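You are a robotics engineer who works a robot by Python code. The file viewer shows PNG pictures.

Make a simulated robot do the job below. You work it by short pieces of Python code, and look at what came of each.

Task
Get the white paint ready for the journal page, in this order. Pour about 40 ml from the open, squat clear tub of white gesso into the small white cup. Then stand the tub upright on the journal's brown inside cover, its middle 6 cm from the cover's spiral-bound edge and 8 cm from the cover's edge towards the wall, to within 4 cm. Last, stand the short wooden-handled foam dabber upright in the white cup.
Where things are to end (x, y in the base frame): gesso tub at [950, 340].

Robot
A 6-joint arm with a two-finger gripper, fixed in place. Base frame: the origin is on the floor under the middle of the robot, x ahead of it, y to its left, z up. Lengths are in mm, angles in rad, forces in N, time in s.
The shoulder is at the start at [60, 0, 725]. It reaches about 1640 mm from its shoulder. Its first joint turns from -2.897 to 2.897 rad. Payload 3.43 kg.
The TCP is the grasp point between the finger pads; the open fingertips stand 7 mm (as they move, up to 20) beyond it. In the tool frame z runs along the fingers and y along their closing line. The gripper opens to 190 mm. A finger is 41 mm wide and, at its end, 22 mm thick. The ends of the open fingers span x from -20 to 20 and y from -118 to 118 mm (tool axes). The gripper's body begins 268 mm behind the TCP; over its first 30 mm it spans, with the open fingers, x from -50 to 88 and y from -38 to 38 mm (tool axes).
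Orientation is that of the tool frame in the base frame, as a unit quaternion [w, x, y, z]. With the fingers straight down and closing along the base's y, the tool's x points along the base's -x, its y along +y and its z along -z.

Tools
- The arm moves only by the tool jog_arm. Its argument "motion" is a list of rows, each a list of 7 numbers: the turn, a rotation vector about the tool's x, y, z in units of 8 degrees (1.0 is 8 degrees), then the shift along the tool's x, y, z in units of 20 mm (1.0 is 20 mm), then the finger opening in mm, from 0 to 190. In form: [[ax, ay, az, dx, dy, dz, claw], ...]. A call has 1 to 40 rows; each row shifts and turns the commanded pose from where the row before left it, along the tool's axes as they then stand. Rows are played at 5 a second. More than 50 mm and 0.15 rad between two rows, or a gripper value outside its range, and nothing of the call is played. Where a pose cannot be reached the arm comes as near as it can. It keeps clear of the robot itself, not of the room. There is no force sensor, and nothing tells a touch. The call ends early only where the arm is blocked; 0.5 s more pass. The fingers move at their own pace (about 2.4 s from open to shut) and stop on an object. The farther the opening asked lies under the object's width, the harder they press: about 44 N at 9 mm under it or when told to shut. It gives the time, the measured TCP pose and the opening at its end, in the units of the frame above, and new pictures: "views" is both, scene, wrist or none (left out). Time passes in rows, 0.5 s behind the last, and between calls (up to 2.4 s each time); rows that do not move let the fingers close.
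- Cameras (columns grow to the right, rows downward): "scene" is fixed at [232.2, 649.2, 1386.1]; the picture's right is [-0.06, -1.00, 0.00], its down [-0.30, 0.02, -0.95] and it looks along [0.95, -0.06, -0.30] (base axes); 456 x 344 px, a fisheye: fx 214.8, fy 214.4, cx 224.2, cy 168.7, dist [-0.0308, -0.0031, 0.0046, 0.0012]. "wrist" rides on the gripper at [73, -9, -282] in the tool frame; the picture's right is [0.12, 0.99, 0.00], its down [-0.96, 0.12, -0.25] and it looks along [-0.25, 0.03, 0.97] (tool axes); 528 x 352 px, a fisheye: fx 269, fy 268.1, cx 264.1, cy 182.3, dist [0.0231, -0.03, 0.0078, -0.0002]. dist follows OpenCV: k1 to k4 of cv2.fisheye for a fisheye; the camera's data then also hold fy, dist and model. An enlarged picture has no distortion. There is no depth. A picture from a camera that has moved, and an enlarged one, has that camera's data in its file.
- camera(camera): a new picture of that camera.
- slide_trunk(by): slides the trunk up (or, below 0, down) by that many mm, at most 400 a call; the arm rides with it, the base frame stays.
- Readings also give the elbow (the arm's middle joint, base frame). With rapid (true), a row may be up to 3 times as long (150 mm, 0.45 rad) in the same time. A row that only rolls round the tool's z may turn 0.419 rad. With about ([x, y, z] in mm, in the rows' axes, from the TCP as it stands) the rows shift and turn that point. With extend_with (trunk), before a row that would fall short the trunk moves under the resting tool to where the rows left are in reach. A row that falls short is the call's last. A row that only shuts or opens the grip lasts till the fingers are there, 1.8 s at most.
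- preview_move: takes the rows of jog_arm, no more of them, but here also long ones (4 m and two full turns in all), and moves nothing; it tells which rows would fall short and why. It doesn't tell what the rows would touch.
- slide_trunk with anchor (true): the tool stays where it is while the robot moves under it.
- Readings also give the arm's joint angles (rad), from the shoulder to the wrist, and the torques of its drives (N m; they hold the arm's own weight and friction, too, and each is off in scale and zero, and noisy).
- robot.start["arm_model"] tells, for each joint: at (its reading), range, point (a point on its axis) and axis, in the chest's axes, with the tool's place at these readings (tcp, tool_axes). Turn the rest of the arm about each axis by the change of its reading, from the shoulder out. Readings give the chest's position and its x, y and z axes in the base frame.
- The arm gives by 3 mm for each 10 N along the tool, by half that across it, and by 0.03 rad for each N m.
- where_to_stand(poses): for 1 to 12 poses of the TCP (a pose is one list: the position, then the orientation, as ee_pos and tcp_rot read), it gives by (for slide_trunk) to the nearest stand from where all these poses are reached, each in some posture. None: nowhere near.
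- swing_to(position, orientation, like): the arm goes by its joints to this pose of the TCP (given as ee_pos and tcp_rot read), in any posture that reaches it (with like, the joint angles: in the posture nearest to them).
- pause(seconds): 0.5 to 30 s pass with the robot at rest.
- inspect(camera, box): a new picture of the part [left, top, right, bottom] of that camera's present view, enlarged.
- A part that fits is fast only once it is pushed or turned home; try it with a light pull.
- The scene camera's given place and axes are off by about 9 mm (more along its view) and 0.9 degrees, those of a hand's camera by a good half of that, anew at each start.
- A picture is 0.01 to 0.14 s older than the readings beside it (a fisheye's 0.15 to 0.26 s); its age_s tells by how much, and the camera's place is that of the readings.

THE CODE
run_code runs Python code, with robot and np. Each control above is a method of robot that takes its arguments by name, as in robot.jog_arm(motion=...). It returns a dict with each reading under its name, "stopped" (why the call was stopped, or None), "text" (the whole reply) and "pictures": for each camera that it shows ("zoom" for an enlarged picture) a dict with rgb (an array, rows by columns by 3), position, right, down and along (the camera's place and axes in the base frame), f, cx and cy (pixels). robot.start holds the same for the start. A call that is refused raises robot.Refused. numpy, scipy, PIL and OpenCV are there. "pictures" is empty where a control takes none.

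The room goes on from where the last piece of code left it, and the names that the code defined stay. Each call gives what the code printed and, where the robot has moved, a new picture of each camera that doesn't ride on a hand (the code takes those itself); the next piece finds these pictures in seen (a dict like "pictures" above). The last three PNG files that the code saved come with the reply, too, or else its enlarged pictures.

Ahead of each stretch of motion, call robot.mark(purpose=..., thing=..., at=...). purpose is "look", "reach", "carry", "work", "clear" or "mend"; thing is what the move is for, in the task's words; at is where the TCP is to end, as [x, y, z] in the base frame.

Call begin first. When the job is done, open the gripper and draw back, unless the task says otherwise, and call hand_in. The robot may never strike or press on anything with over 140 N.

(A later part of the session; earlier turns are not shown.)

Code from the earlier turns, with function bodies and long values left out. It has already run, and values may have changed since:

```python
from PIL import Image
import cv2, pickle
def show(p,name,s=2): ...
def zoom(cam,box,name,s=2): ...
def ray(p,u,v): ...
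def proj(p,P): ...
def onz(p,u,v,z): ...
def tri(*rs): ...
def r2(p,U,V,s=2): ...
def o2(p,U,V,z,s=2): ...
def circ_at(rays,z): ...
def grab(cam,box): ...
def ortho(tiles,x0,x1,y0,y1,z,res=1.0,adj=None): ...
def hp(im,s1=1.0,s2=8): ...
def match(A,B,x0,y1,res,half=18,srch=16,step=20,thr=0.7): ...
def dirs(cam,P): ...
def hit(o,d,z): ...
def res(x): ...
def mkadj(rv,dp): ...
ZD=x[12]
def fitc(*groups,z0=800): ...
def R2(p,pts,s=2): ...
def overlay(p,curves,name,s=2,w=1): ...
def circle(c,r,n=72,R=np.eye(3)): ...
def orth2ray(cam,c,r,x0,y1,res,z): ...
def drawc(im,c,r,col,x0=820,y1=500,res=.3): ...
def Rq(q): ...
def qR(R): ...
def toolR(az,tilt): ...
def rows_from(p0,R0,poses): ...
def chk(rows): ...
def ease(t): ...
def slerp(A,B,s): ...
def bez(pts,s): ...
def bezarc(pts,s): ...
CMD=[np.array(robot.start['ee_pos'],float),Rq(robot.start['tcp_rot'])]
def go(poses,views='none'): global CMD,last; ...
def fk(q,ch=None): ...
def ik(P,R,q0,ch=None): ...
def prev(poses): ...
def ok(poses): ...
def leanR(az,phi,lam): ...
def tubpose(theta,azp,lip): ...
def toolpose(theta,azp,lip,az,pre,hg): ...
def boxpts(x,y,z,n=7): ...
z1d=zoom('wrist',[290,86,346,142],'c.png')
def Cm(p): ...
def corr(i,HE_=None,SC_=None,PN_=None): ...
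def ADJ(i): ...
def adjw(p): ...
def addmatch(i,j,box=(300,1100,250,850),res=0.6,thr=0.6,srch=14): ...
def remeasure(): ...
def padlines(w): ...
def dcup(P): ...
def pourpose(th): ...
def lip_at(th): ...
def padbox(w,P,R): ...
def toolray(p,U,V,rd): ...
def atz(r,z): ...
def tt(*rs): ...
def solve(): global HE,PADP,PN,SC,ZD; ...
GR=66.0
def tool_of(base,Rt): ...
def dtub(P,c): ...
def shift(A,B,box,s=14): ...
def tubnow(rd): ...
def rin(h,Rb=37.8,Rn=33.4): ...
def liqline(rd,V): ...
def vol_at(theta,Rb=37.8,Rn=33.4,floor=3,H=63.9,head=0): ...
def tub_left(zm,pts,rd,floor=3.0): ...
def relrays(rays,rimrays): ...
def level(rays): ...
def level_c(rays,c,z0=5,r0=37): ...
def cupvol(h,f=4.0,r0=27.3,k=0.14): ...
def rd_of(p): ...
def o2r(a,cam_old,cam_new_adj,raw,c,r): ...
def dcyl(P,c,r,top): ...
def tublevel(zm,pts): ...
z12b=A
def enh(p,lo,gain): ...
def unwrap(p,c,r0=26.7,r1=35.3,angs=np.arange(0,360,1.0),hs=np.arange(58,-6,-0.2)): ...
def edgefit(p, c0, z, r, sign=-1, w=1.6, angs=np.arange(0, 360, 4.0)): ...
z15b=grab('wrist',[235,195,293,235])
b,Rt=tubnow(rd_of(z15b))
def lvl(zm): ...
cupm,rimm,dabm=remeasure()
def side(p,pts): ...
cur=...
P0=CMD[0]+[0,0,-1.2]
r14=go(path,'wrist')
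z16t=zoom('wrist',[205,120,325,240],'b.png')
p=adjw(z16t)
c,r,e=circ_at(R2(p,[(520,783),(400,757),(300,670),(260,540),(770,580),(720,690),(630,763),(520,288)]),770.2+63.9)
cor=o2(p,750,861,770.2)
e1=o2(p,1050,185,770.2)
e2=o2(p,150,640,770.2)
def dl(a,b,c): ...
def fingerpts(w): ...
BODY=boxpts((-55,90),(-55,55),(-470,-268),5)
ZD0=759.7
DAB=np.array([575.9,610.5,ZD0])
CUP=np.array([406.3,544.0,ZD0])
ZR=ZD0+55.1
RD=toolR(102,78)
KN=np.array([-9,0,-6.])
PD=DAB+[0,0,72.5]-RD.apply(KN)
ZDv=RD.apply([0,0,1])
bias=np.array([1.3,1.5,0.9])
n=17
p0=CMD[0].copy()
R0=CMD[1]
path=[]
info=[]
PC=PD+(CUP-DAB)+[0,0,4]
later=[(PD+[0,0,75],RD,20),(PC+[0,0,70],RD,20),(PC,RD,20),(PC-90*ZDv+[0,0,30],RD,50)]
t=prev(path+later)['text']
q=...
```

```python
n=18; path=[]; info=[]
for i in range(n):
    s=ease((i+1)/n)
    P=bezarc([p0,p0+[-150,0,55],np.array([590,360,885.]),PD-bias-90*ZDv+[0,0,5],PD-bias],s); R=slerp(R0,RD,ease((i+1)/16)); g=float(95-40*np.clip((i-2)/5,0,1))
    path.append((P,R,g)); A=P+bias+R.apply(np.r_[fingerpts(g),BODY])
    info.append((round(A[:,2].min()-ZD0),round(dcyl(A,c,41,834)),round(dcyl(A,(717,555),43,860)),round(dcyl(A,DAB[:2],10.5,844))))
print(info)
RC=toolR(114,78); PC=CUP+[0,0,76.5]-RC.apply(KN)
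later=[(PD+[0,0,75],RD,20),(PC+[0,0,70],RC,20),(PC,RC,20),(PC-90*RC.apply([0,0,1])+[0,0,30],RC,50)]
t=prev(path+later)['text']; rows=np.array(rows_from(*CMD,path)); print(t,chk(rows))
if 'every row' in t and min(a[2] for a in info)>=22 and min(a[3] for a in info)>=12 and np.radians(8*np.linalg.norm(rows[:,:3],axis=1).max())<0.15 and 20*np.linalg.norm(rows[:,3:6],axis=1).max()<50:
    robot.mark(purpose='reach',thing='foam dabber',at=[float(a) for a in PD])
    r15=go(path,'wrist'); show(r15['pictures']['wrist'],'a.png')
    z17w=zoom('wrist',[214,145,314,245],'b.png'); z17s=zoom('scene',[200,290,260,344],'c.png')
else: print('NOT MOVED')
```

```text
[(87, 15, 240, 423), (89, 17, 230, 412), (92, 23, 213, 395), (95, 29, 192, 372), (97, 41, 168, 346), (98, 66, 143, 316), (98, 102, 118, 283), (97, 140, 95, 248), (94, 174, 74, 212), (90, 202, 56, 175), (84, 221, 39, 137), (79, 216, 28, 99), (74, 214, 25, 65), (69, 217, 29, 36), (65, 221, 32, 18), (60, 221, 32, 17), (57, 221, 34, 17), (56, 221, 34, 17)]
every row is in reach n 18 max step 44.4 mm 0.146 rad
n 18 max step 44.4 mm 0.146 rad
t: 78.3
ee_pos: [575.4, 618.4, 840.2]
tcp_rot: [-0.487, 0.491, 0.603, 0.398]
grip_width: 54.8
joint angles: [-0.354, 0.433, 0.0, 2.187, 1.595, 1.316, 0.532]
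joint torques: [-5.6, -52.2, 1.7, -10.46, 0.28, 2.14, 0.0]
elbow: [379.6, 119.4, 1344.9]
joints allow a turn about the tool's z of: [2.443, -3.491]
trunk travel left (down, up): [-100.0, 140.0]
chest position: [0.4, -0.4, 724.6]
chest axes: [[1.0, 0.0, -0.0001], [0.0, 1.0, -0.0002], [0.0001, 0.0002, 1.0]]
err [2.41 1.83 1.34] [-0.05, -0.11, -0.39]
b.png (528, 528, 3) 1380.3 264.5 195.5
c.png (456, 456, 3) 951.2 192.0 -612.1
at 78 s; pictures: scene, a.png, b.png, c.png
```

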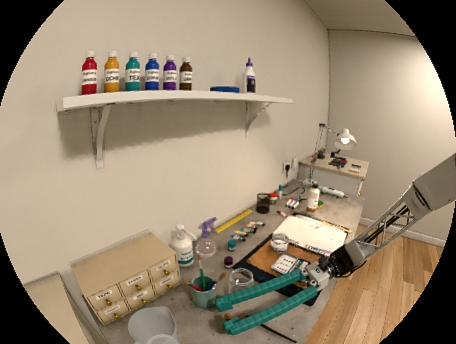

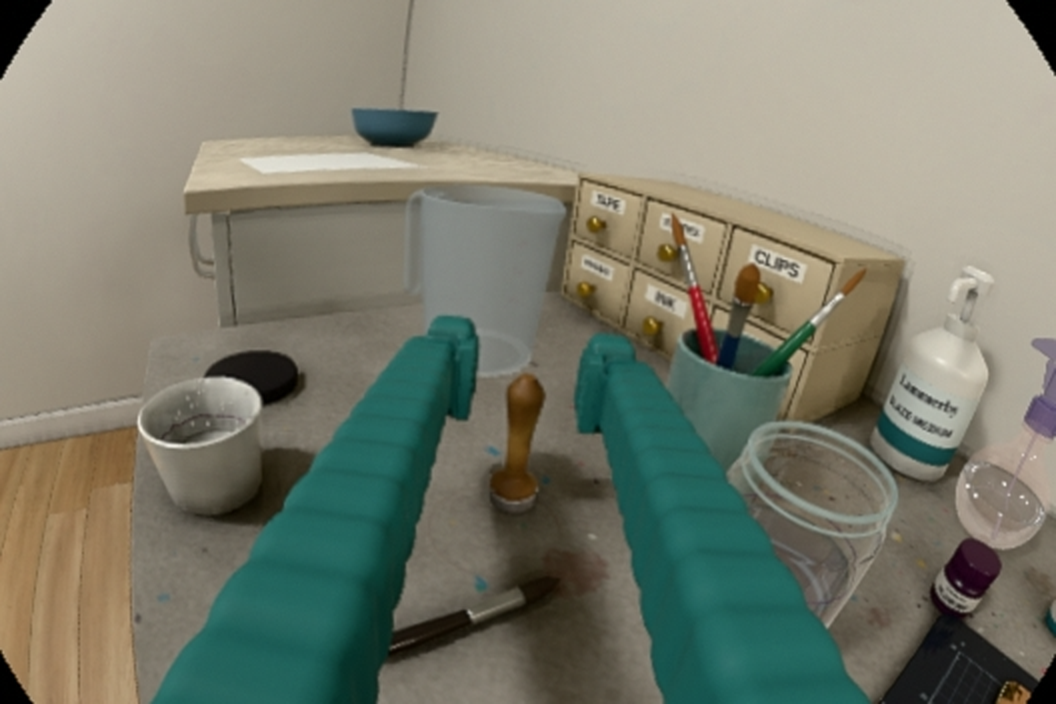

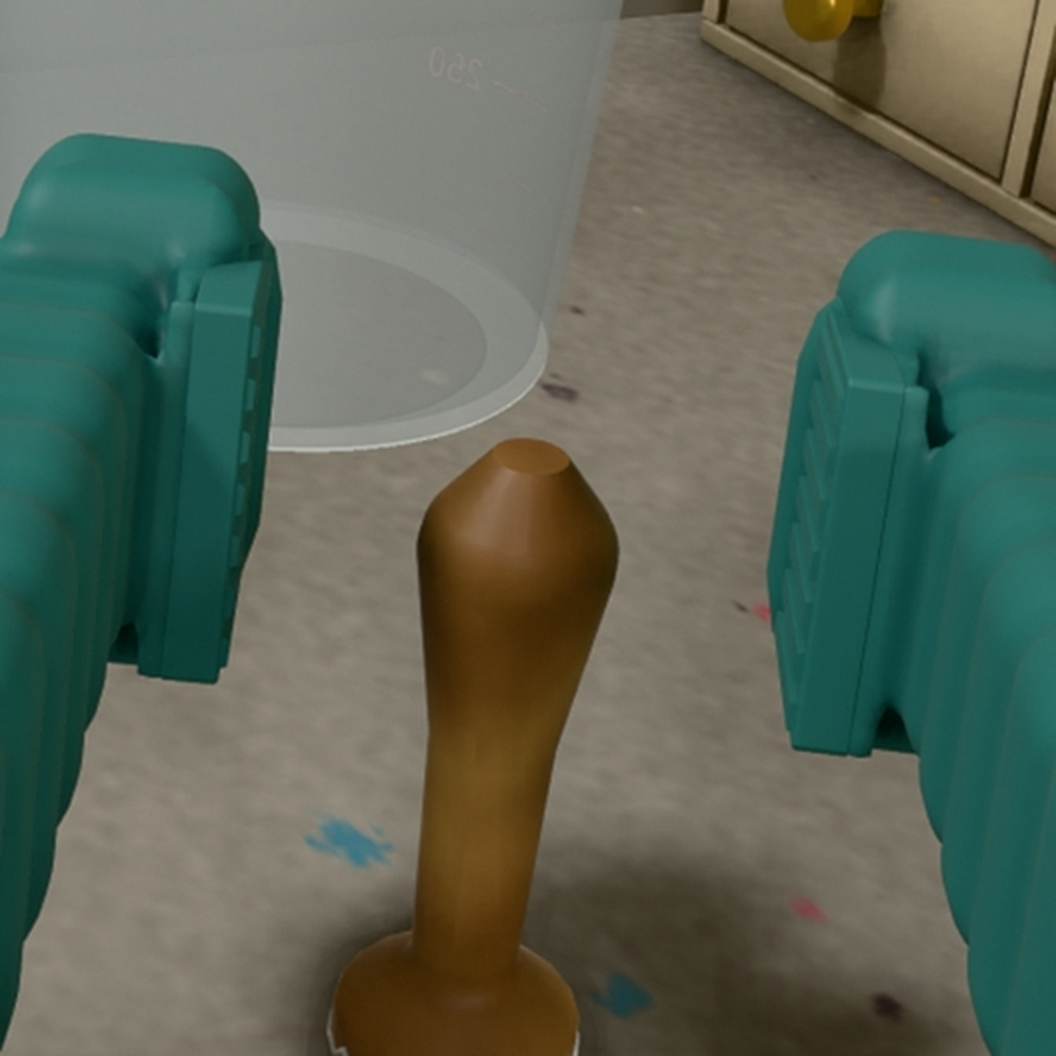

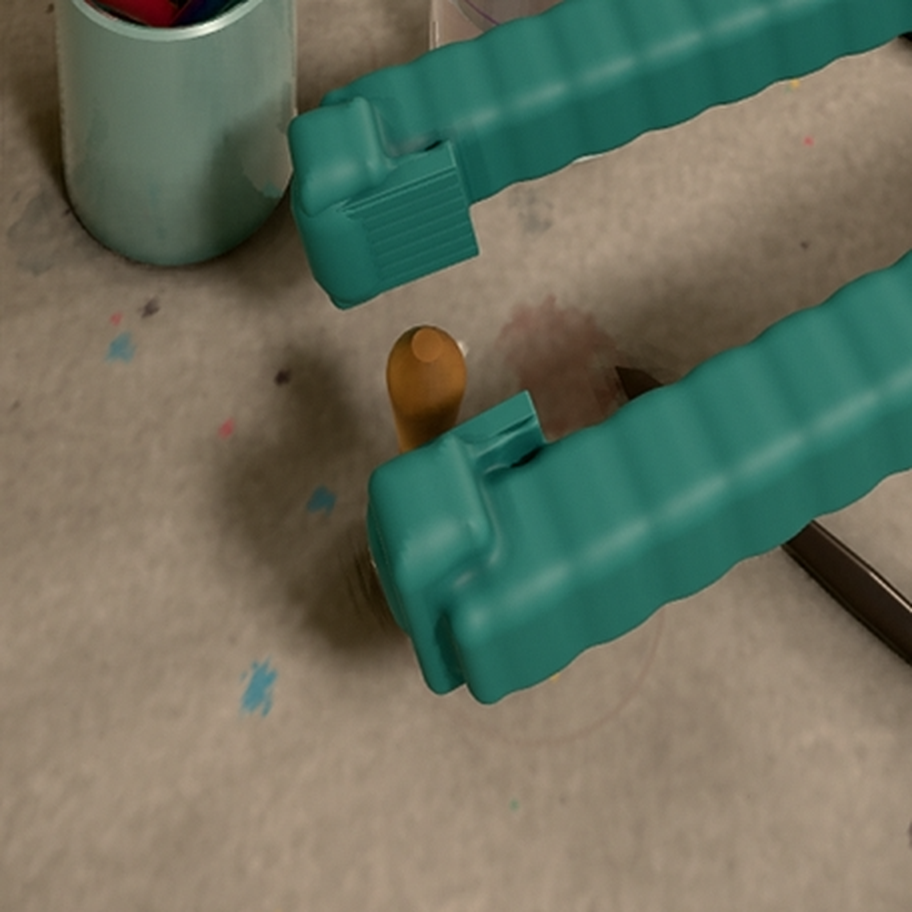

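```python
rd=rd_of(z17w); Pm=np.array(rd['ee_pos']); Rm=Rq(rd['tcp_rot']); print(Pm)
def tt(*rs):
    P,e=tri(*rs); return P,Rm.inv().apply(P-Pm),np.round(e,2)
aw=adjw(z17w); as_=ADJ(0)(z17s)
top=tt(r2(aw,531,456),r2(as_,425,345)); print('top',top, 'knob',Rm.inv().apply(top[0]-[0,0,11.3]-Pm))
print('R rear top',tt(r2(aw,848,388),r2(as_,462,160)))
print('R rear bot',tt(r2(aw,792,748),r2(as_,479,256)))
print('L rear top',tt(r2(aw,252,312),r2(as_,527,391)))
```

```text
[575.73 617.89 839.96]
top (array([575.28, 610.99, 844.65]), array([ 3.22, -1.84, -7.49]), array([0.3, 0.3])) knob [-7.84 -1.86 -5.16]
R rear top (array([606.43, 598.36, 865.34]), array([ 19.54,  26.09, -30.08]), array([0.24, 0.24]))
R rear bot (array([607.19, 592.96, 828.74]), array([-17.39,  25.67, -27.86]), array([0.49, 0.49]))
L rear top (array([551.04, 588.84, 864.64]), array([ 19.38, -30.07, -27.97]), array([0.52, 0.52]))
at 78 s; pictures: none, as the robot has not moved
```

```python
GD=9.0
r16=go([(CMD[0],CMD[1],GD),(CMD[0],CMD[1],GD)])
z18w=zoom('wrist',[204,150,324,270],'b.png'); z18s=zoom('scene',[200,290,260,344],'c.png')
```

```text
n 2 max step 0.0 mm 0.000 rad
t: 79.8
ee_pos: [575.6, 616.6, 840.9]
tcp_rot: [-0.488, 0.49, 0.603, 0.397]
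grip_width: 17.2
joint angles: [-0.353, 0.433, 0.0, 2.189, 1.593, 1.316, 0.534]
joint torques: [-4.79, -52.51, 0.31, -9.87, -0.09, 1.7, 0.16]
elbow: [378.5, 115.8, 1348.1]
joints allow a turn about the tool's z of: [2.443, -3.491]
trunk travel left (down, up): [-100.0, 140.0]
chest position: [0.3, -0.4, 724.6]
chest axes: [[1.0, 0.0, -0.0001], [0.0, 1.0, -0.0001], [0.0001, 0.0001, 1.0]]
err [2.61 0.03 2.04] [-0.0, -0.03, -0.22]
b.png (528, 528, 3) 1124.7 264.3 139.4
c.png (456, 456, 3) 951.2 192.0 -612.1
at 80 s; pictures: scene, b.png, c.png
```

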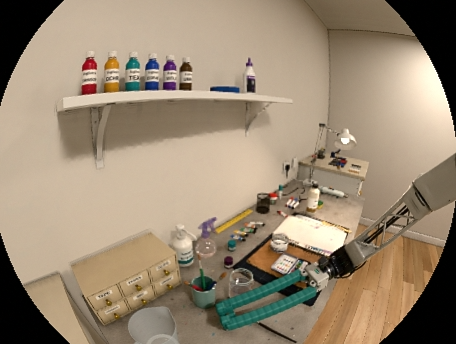

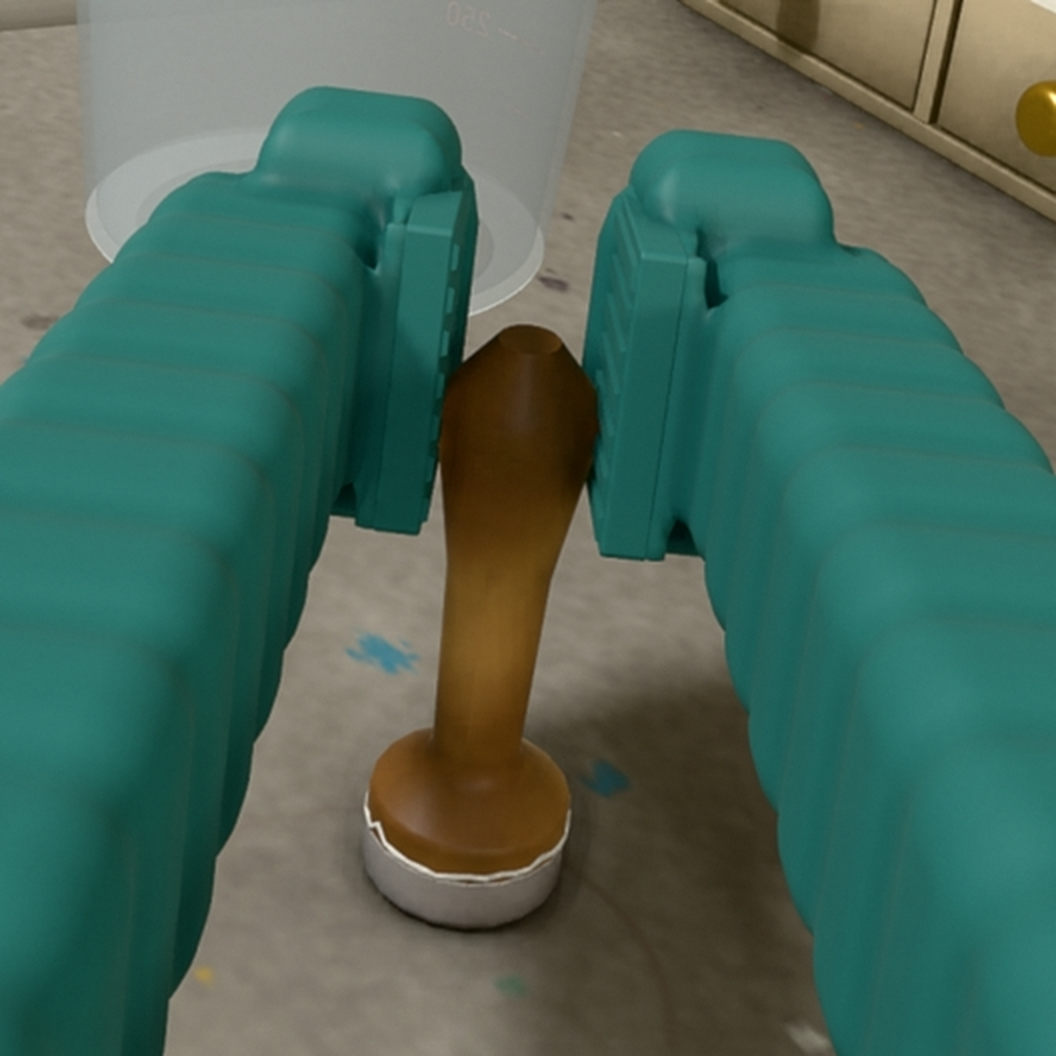

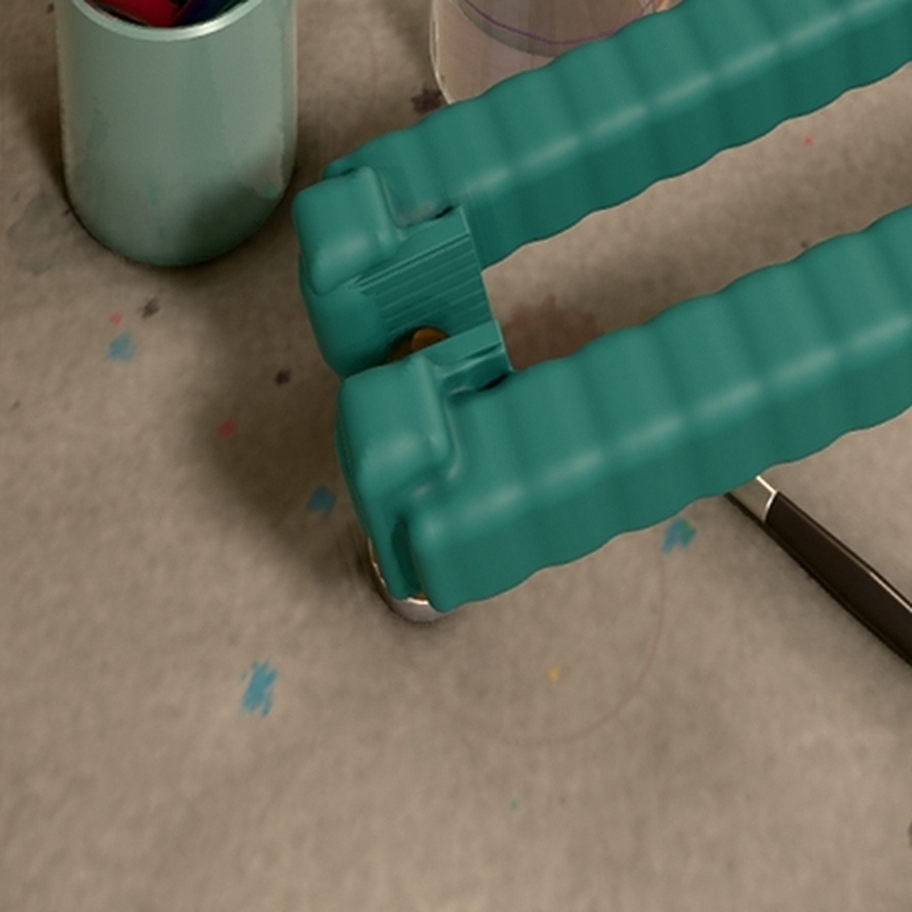

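```python
DB=CMD[1].inv().apply(DAB-(CMD[0]+bias)); print(DB)
def dab_tool(base,R,g=GD): return base-R.apply(DB)-bias,R,g
DP=np.concatenate([circle([0,0,h],np.interp(h,[0,16,22,84],[14,14,7,10]),24) for h in (0,8,16,30,60)])
n=12; path=[]; info=[]; HOV=CUP+[0,0,64]
for i in range(n):
    s=ease((i+1)/n)
    base=bezarc([DAB,DAB+[0,0,95],HOV+[35,14,35],HOV],s); R=slerp(RD,RC,ease((s-0.1)/0.9))
    path.append(dab_tool(base,R)); A=path[-1][0]+bias+R.apply(np.r_[fingerpts(18),BODY])
    info.append((round(base[2]-ZD0),round(dcup(base+DP)),round(dcyl(A,(717,555),43,860))))
print(info)
t=prev(path+[dab_tool(CUP+[0,0,2],RC)])['text']; print(t)
if 'every row' in t and min(a[1] for a in info)>=8:
    robot.mark(purpose='carry',thing='foam dabber',at=[float(a) for a in dab_tool(CUP+[0,0,4],RC)[0]+bias])
    r17=go(path,'wrist'); show(r17['pictures']['wrist'],'a.png')
    z19w=zoom('wrist',[194,170,334,310],'b.png'); z19k=grab('wrist',[204,150,324,270])
    print(shift(z18w,z19k,(190,370,280,455)),shift(z18w,z19k,(225,160,300,260)))
    z19s=grab('scene',[120,190,360,344]); Image.fromarray(z19s['rgb']).crop((170,276,350,456)).resize((1080,1080),Image.LANCZOS).save('c.png')
```

```text
[-79.92   0.     9.07]
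[(5, 131, 46), (17, 129, 48), (35, 123, 58), (54, 109, 76), (70, 88, 100), (79, 65, 126), (84, 43, 150), (84, 29, 172), (80, 25, 190), (73, 18, 204), (67, 12, 212), (64, 9, 215)]
every row is in reach
n 12 max step 29.0 mm 0.043 rad
t: 82.5
ee_pos: [402.9, 551.6, 904.3]
tcp_rot: [-0.526, 0.424, 0.652, 0.344]
grip_width: 17.2
joint angles: [-0.342, 0.251, 0.0, 2.327, 1.396, 1.431, 0.565]
joint torques: [-4.39, -39.25, 2.41, -12.58, 0.37, 2.04, 0.3]
elbow: [267.8, 74.3, 1399.2]
joints allow a turn about the tool's z of: [2.443, -3.491]
trunk travel left (down, up): [-100.0, 140.0]
chest position: [0.3, -0.4, 724.6]
chest axes: [[1.0, 0.0, 0.0], [0.0, 1.0, -0.0001], [0.0, 0.0001, 1.0]]
err [1.05 2.03 1.44] [-0.05, -0.18, -0.19]
b.png (528, 528, 3) 917.9 264.0 43.7
(np.float32(-0.62), np.float32(0.12), 0.75) (np.float32(-0.08), np.float32(-0.03), 0.96)
at 83 s; pictures: scene, a.png, b.png, c.png
```

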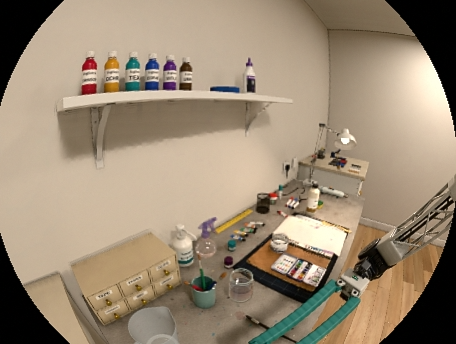

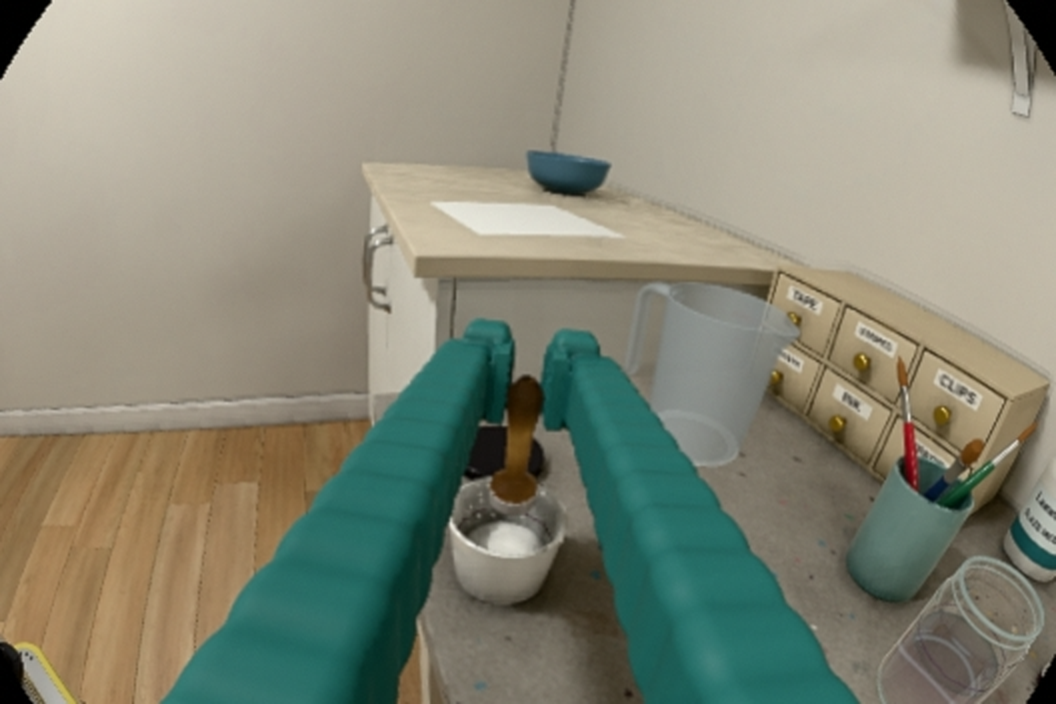

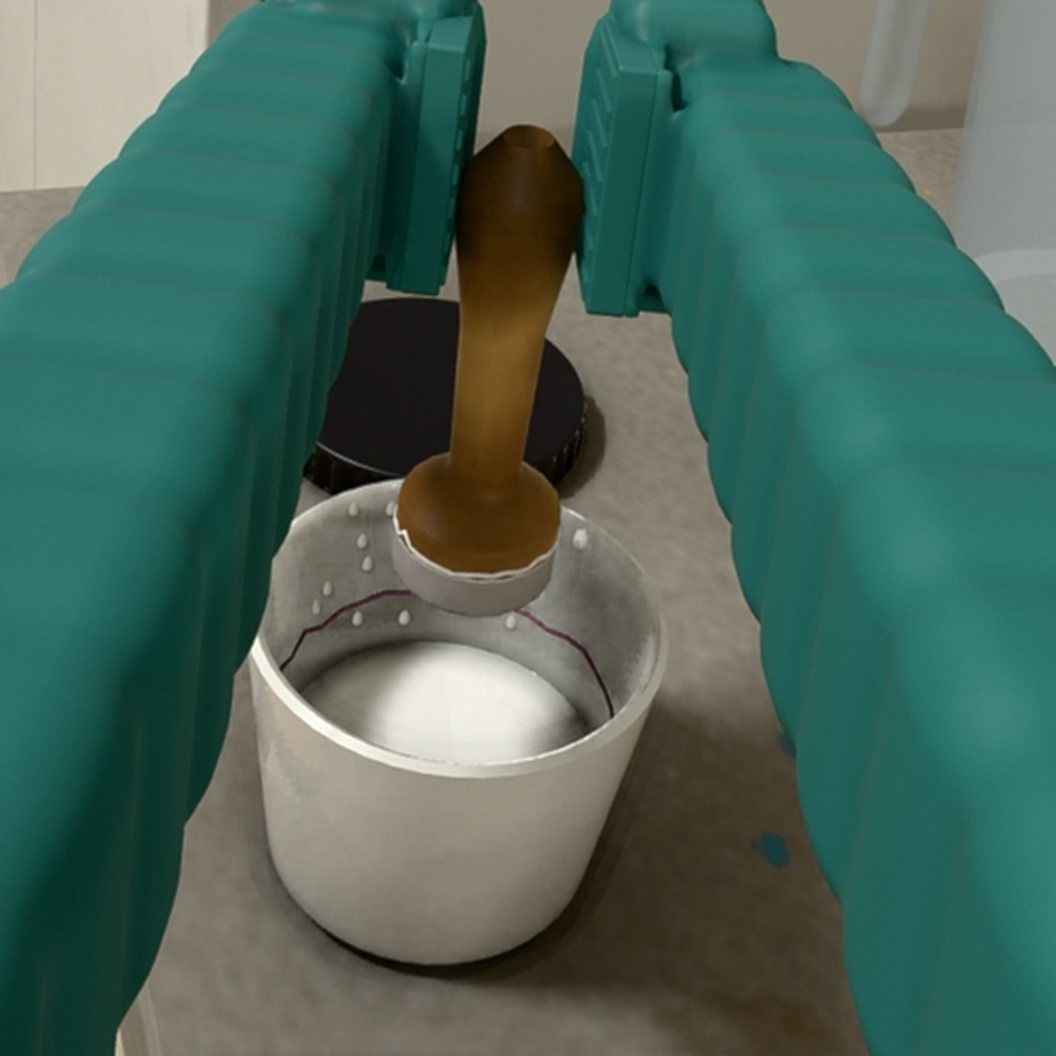

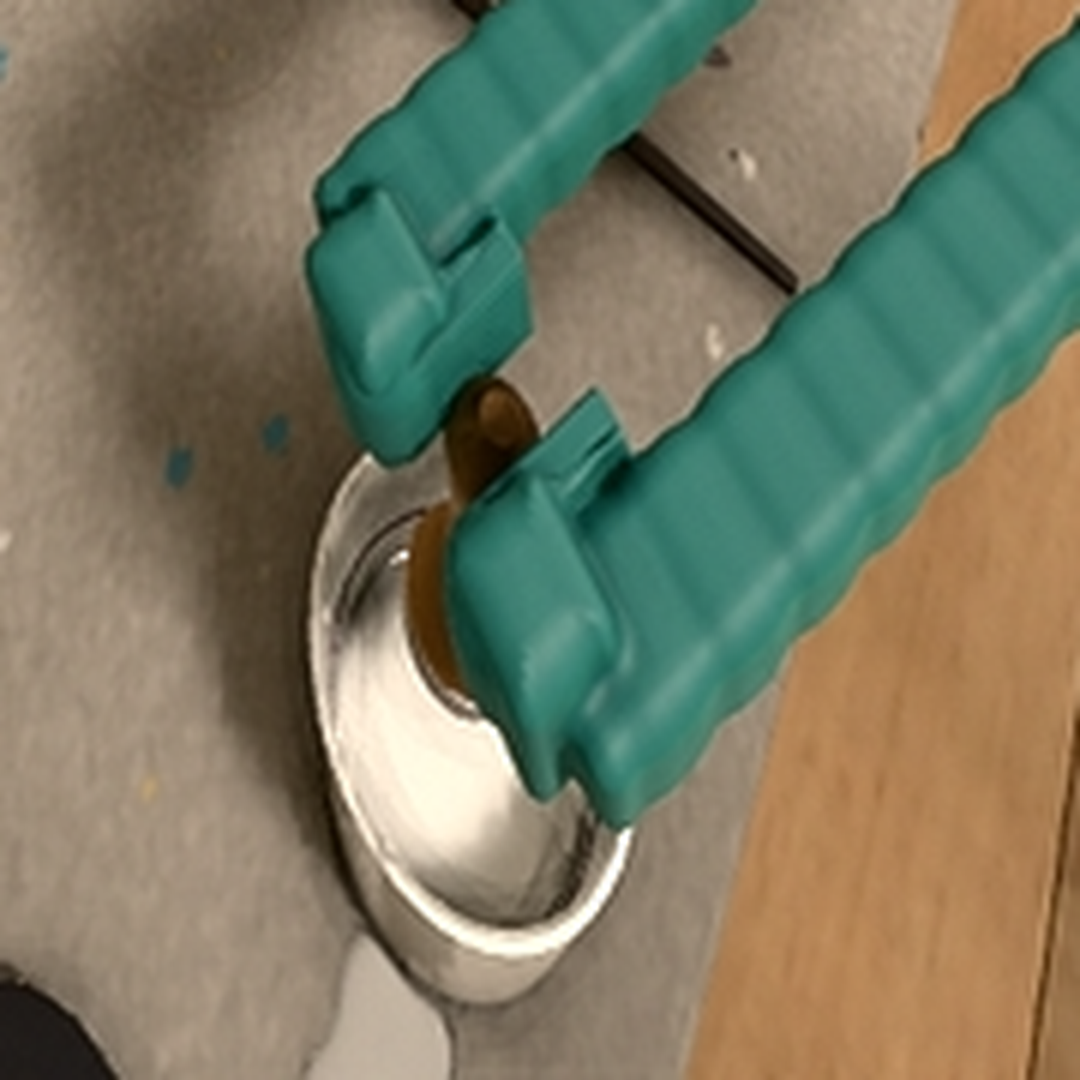

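```python
zbig=grab('scene',[60,330,400,344]); print(zbig['f'],zbig['cx'],zbig['cy']); show(zbig,'a.png')
zb2_=grab('scene',[160,340,330,344]); print(zb2_['f'],zb2_['cx'],zb2_['cy']); show(zb2_,'b.png')
O=ortho([zbig,z19s,zb2_],280,500,470,690,ZD,0.25,ADJ(0)); Image.fromarray(O).save('c.png')
```

```text
106.3 227.8 227.8
381.0 161.8 -219.5
at 83 s; pictures: a.png, b.png, c.png
```

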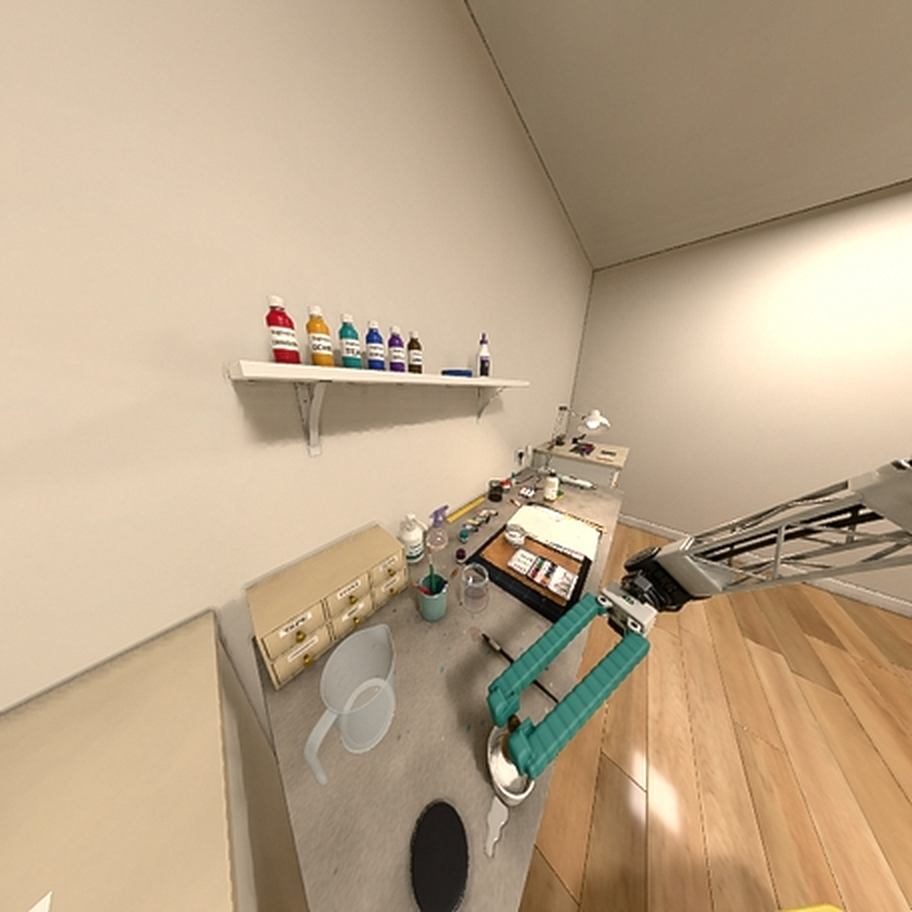

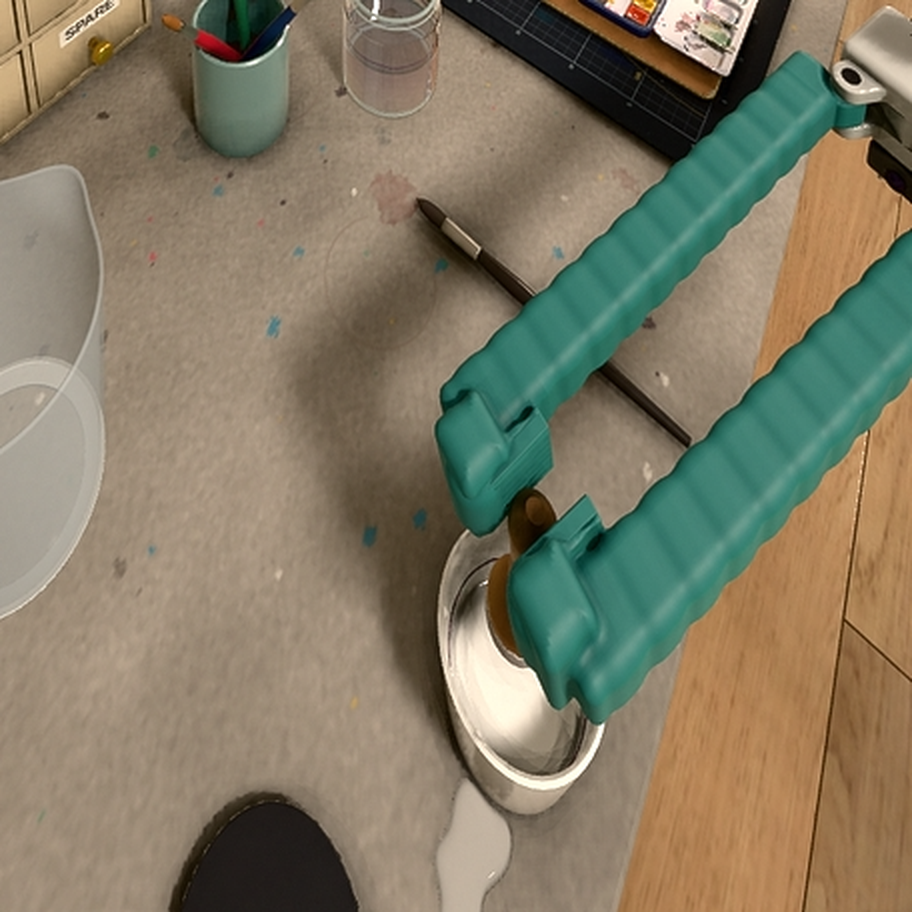

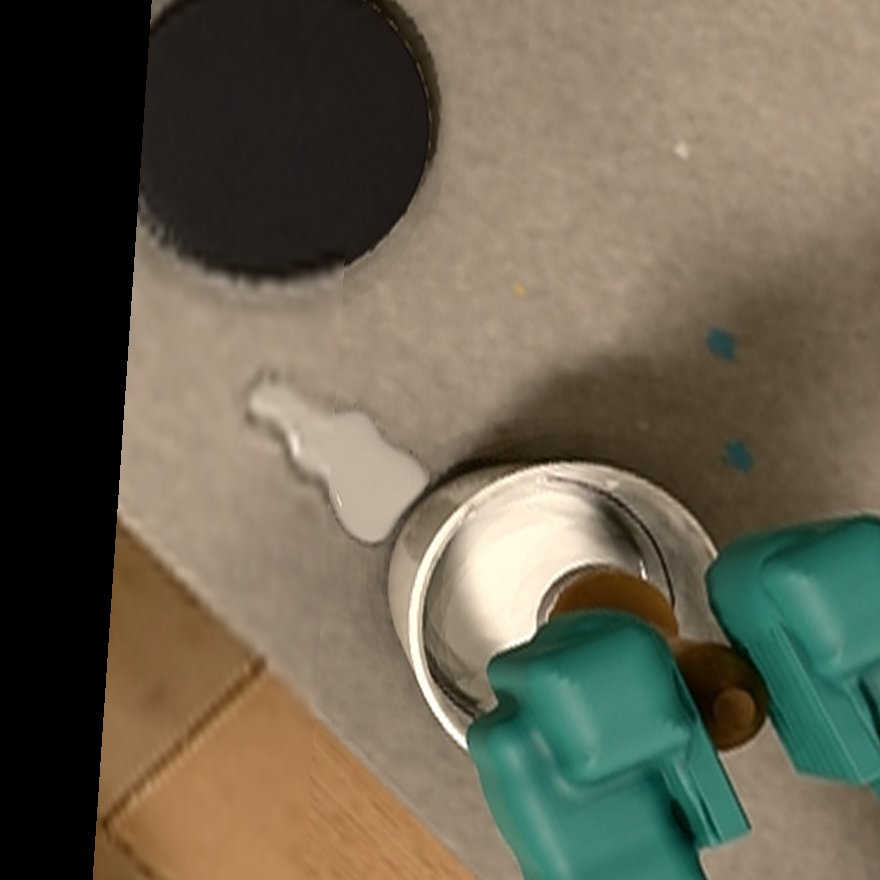

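```python
p=adjw(z19w); c=CUP[:2]
for it in range(3): c,r,e,k=edgefit(p,c,ZR-0.4,37.1,angs=np.arange(-150,60,4.))
print('cup',c,r,e,k)
cr=circ_at(R2(p,[(252,660),(300,722),(380,765),(470,778),(570,761),(640,712),(667,645),(640,567),(590,520),(330,495),(390,480)]),ZR); print('cup by hand',cr)
db=circ_at(R2(p,[(394,555),(420,597),(470,614),(520,608),(550,580)]),ZD0+65); print('dabber',db)
zr=ZR; ZR=814.5; u=unwrap(p,cr[0],26.5,35.3,angs=np.arange(60,170,.25),hs=np.arange(36,10,-0.1)).astype(float); ZR=zr; u=np.clip((u-u.mean())/u.std()*45+128,0,255).astype(np.uint8)
u=cv2.resize(u,(880,260),interpolation=cv2.INTER_CUBIC)
for h in range(12,36,2): cv2.line(u,(430,int((36-h)*10)),(445,int((36-h)*10)),(255,0,0),1); cv2.putText(u,str(h),(448,int((36-h)*10)+4),0,0.35,(255,0,0))
Image.fromarray(u).save('a.png')
if np.linalg.norm(db[0]-cr[0])<5:
    path=[dab_tool(CUP+[0,0,h],RC) for h in (61,53,42,31,22,15.5,10.5,7,4.8,3.5,3.0)]
    robot.mark(purpose='carry',thing='foam dabber',at=[float(a) for a in path[-1][0]+bias])
    r18=go(path)
    z20w=zoom('wrist',[184,145,344,305],'b.png'); z20k=grab('wrist',[204,150,324,270]); print(shift(z18w,z20k,(225,160,300,260)))
    z20s=grab('scene',[160,340,330,344]); Image.fromarray(z20s['rgb']).crop((180,246,390,456)).resize((1050,1050),Image.LANCZOS).save('c.png')
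```

```text
cup [405.73 543.02] 37.0304304018777 0.6064513282801904 48
cup by hand (array([402.59, 544.37]), np.float64(37.22095641646179), np.float64(0.16712069952351985))
dabber (array([403.35, 547.46]), np.float64(13.809016792135601), np.float64(0.04530885047512111))
n 11 max step 11.0 mm 0.000 rad
t: 85.0
ee_pos: [402.2, 550.6, 845.5]
tcp_rot: [-0.526, 0.423, 0.653, 0.344]
grip_width: 17.2
joint angles: [-0.342, 0.337, 0.0, 2.37, 1.414, 1.41, 0.436]
joint torques: [-7.4, -38.69, 2.12, -6.6, -2.2, -1.08, 0.54]
elbow: [324.4, 92.4, 1376.7]
joints allow a turn about the tool's z of: [2.443, -3.316]
trunk travel left (down, up): [-100.0, 140.0]
chest position: [0.3, -0.5, 724.7]
chest axes: [[1.0, 0.0, 0.0], [0.0, 1.0, 0.0001], [0.0, -0.0001, 1.0]]
err [0.35 1.03 3.64] [-0.03, -0.28, -0.07]
b.png (528, 528, 3) 802.6 264.2 118.2
(np.float32(1.43), np.float32(-12.12), 0.35)
at 85 s; pictures: scene, a.png, b.png, c.png
```

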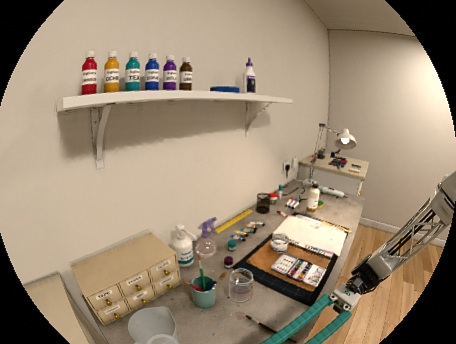

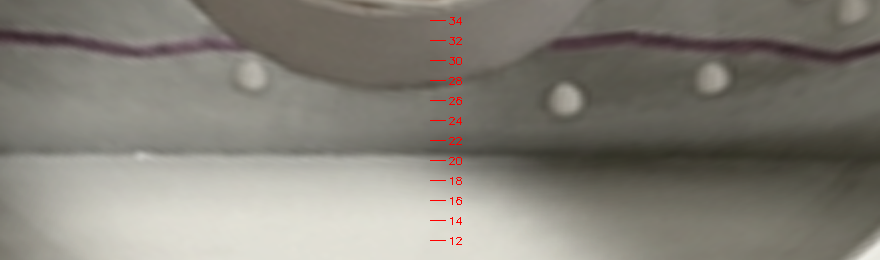

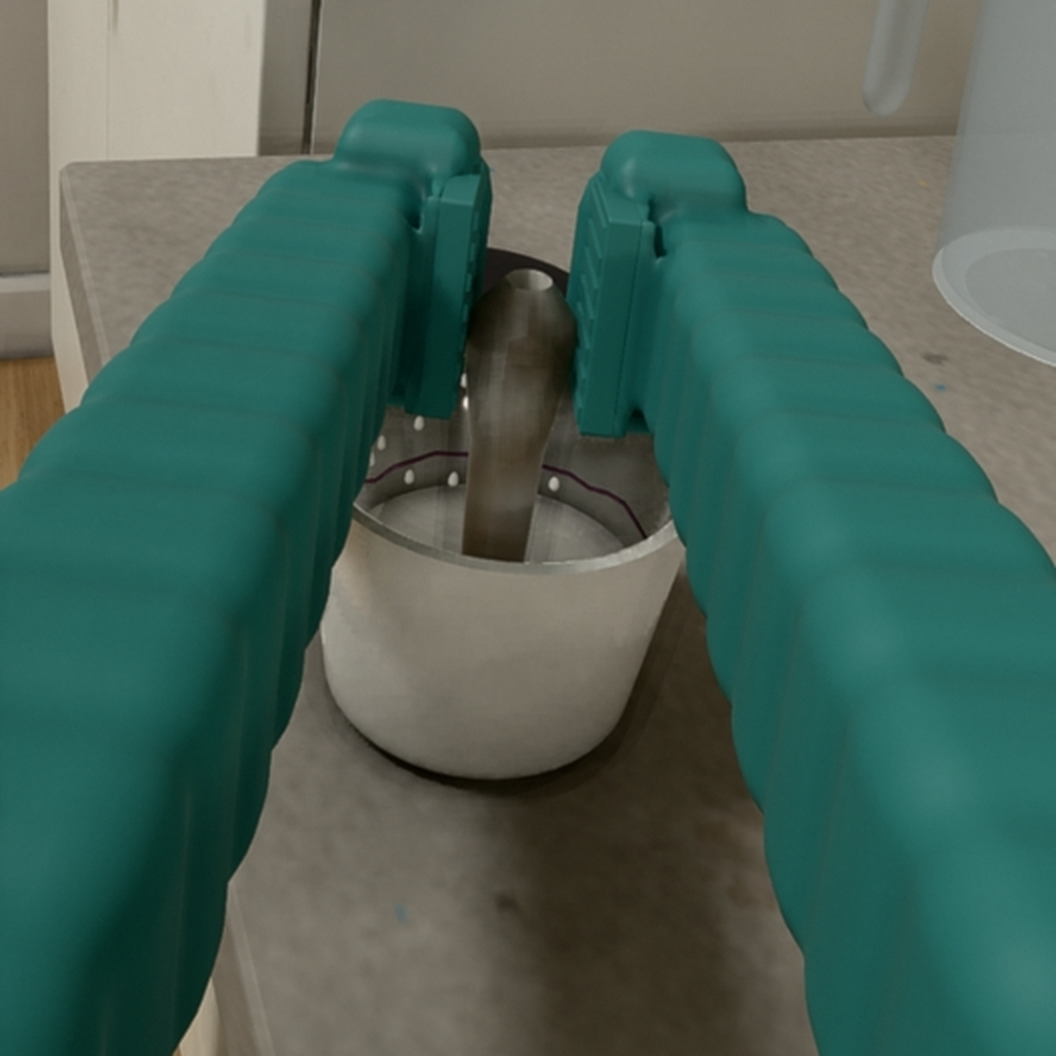

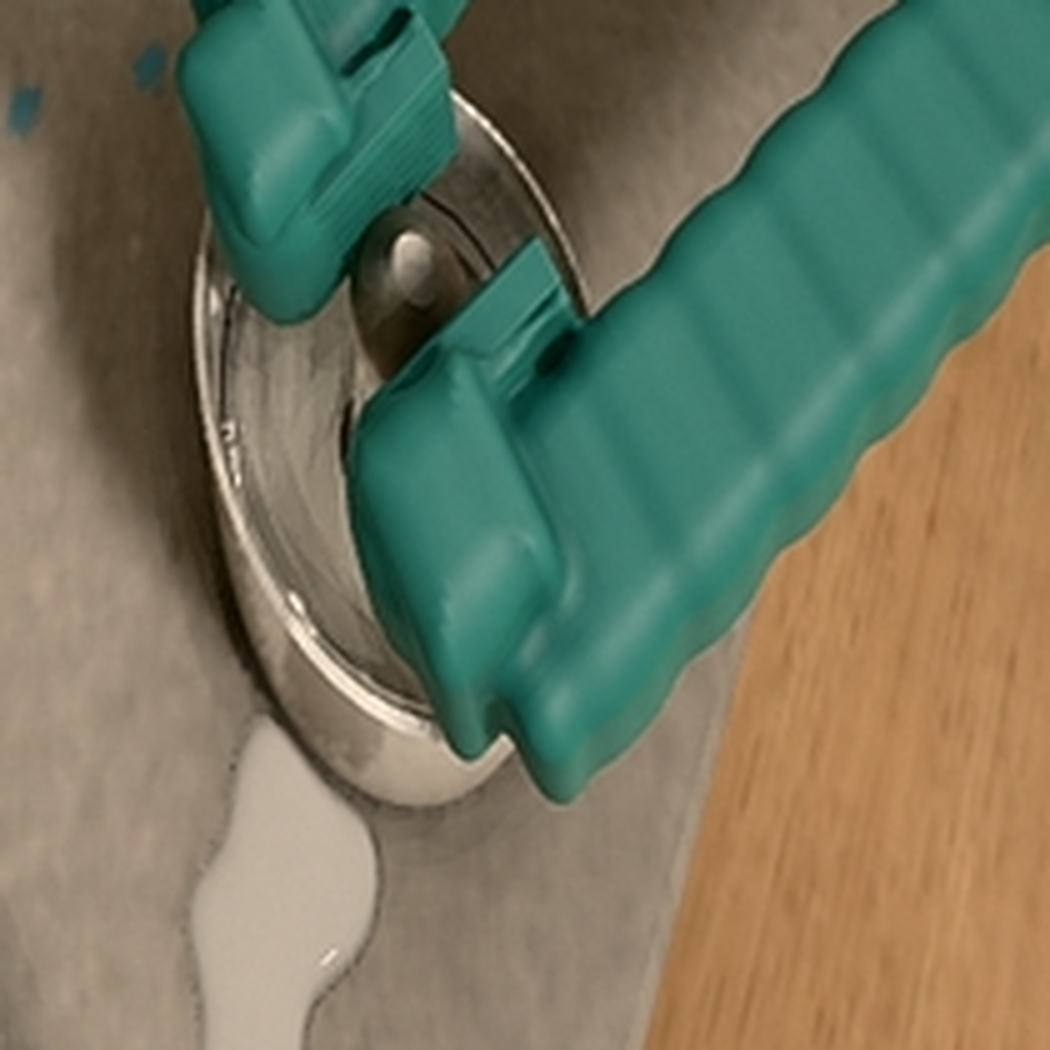

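```python
P0=CMD[0]+[0,0,1.7]; R0=CMD[1]; Zt=R0.apply([0,0,1]); PE=P0-125*Zt+[0,0,85]
path=[(P0,R0,GD),(P0,R0,GD),(P0,R0,50.0)]
n=9
for i in range(n):
    s=ease((i+1)/n); path.append((bezarc([P0,P0-50*Zt+[0,0,22],PE],s),R0,50.0 if i<4 else 80.0))
t=prev(path)['text']; print(t)
if 'every row' in t:
    robot.mark(purpose='clear',thing='foam dabber',at=[float(a) for a in PE+bias])
    r19=go(path,'wrist'); show(r19['pictures']['wrist'],'a.png')
    uv=proj(adjw(r19['pictures']['wrist']),CUP+[0,0,45])[0]; print(uv)
    z21w=zoom('wrist',[int(uv[0]-45),int(uv[1]-45),int(uv[0]+45),int(uv[1]+45)],'b.png')
    z21s=grab('scene',[160,340,330,344]); Image.fromarray(z21s['rgb']).crop((180,246,390,456)).resize((1050,1050),Image.LANCZOS).save('c.png')
```

```text
every row is in reach
n 12 max step 27.5 mm 0.000 rad
t: 88.5
ee_pos: [450.5, 438.7, 957.3]
tcp_rot: [-0.527, 0.427, 0.651, 0.342]
grip_width: 79.7
joint angles: [-0.12, 0.209, 0.0, 2.238, 1.211, 1.592, 0.665]
joint torques: [-4.02, -37.84, 1.16, -12.09, 0.44, 2.18, 0.12]
elbow: [250.5, 24.6, 1406.6]
joints allow a turn about the tool's z of: [2.269, -3.665]
trunk travel left (down, up): [-100.0, 140.0]
chest position: [0.3, -0.5, 724.6]
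chest axes: [[1.0, 0.0, 0.0], [0.0, 1.0, 0.0], [0.0, 0.0, 1.0]]
err [-1.08  0.83  2.76] [-0.29, 0.17, -0.3]
[256.83 236.1 ]
b.png (528, 528, 3) 1477.3 311.6 -48.0
at 89 s; pictures: scene, a.png, b.png, c.png
```

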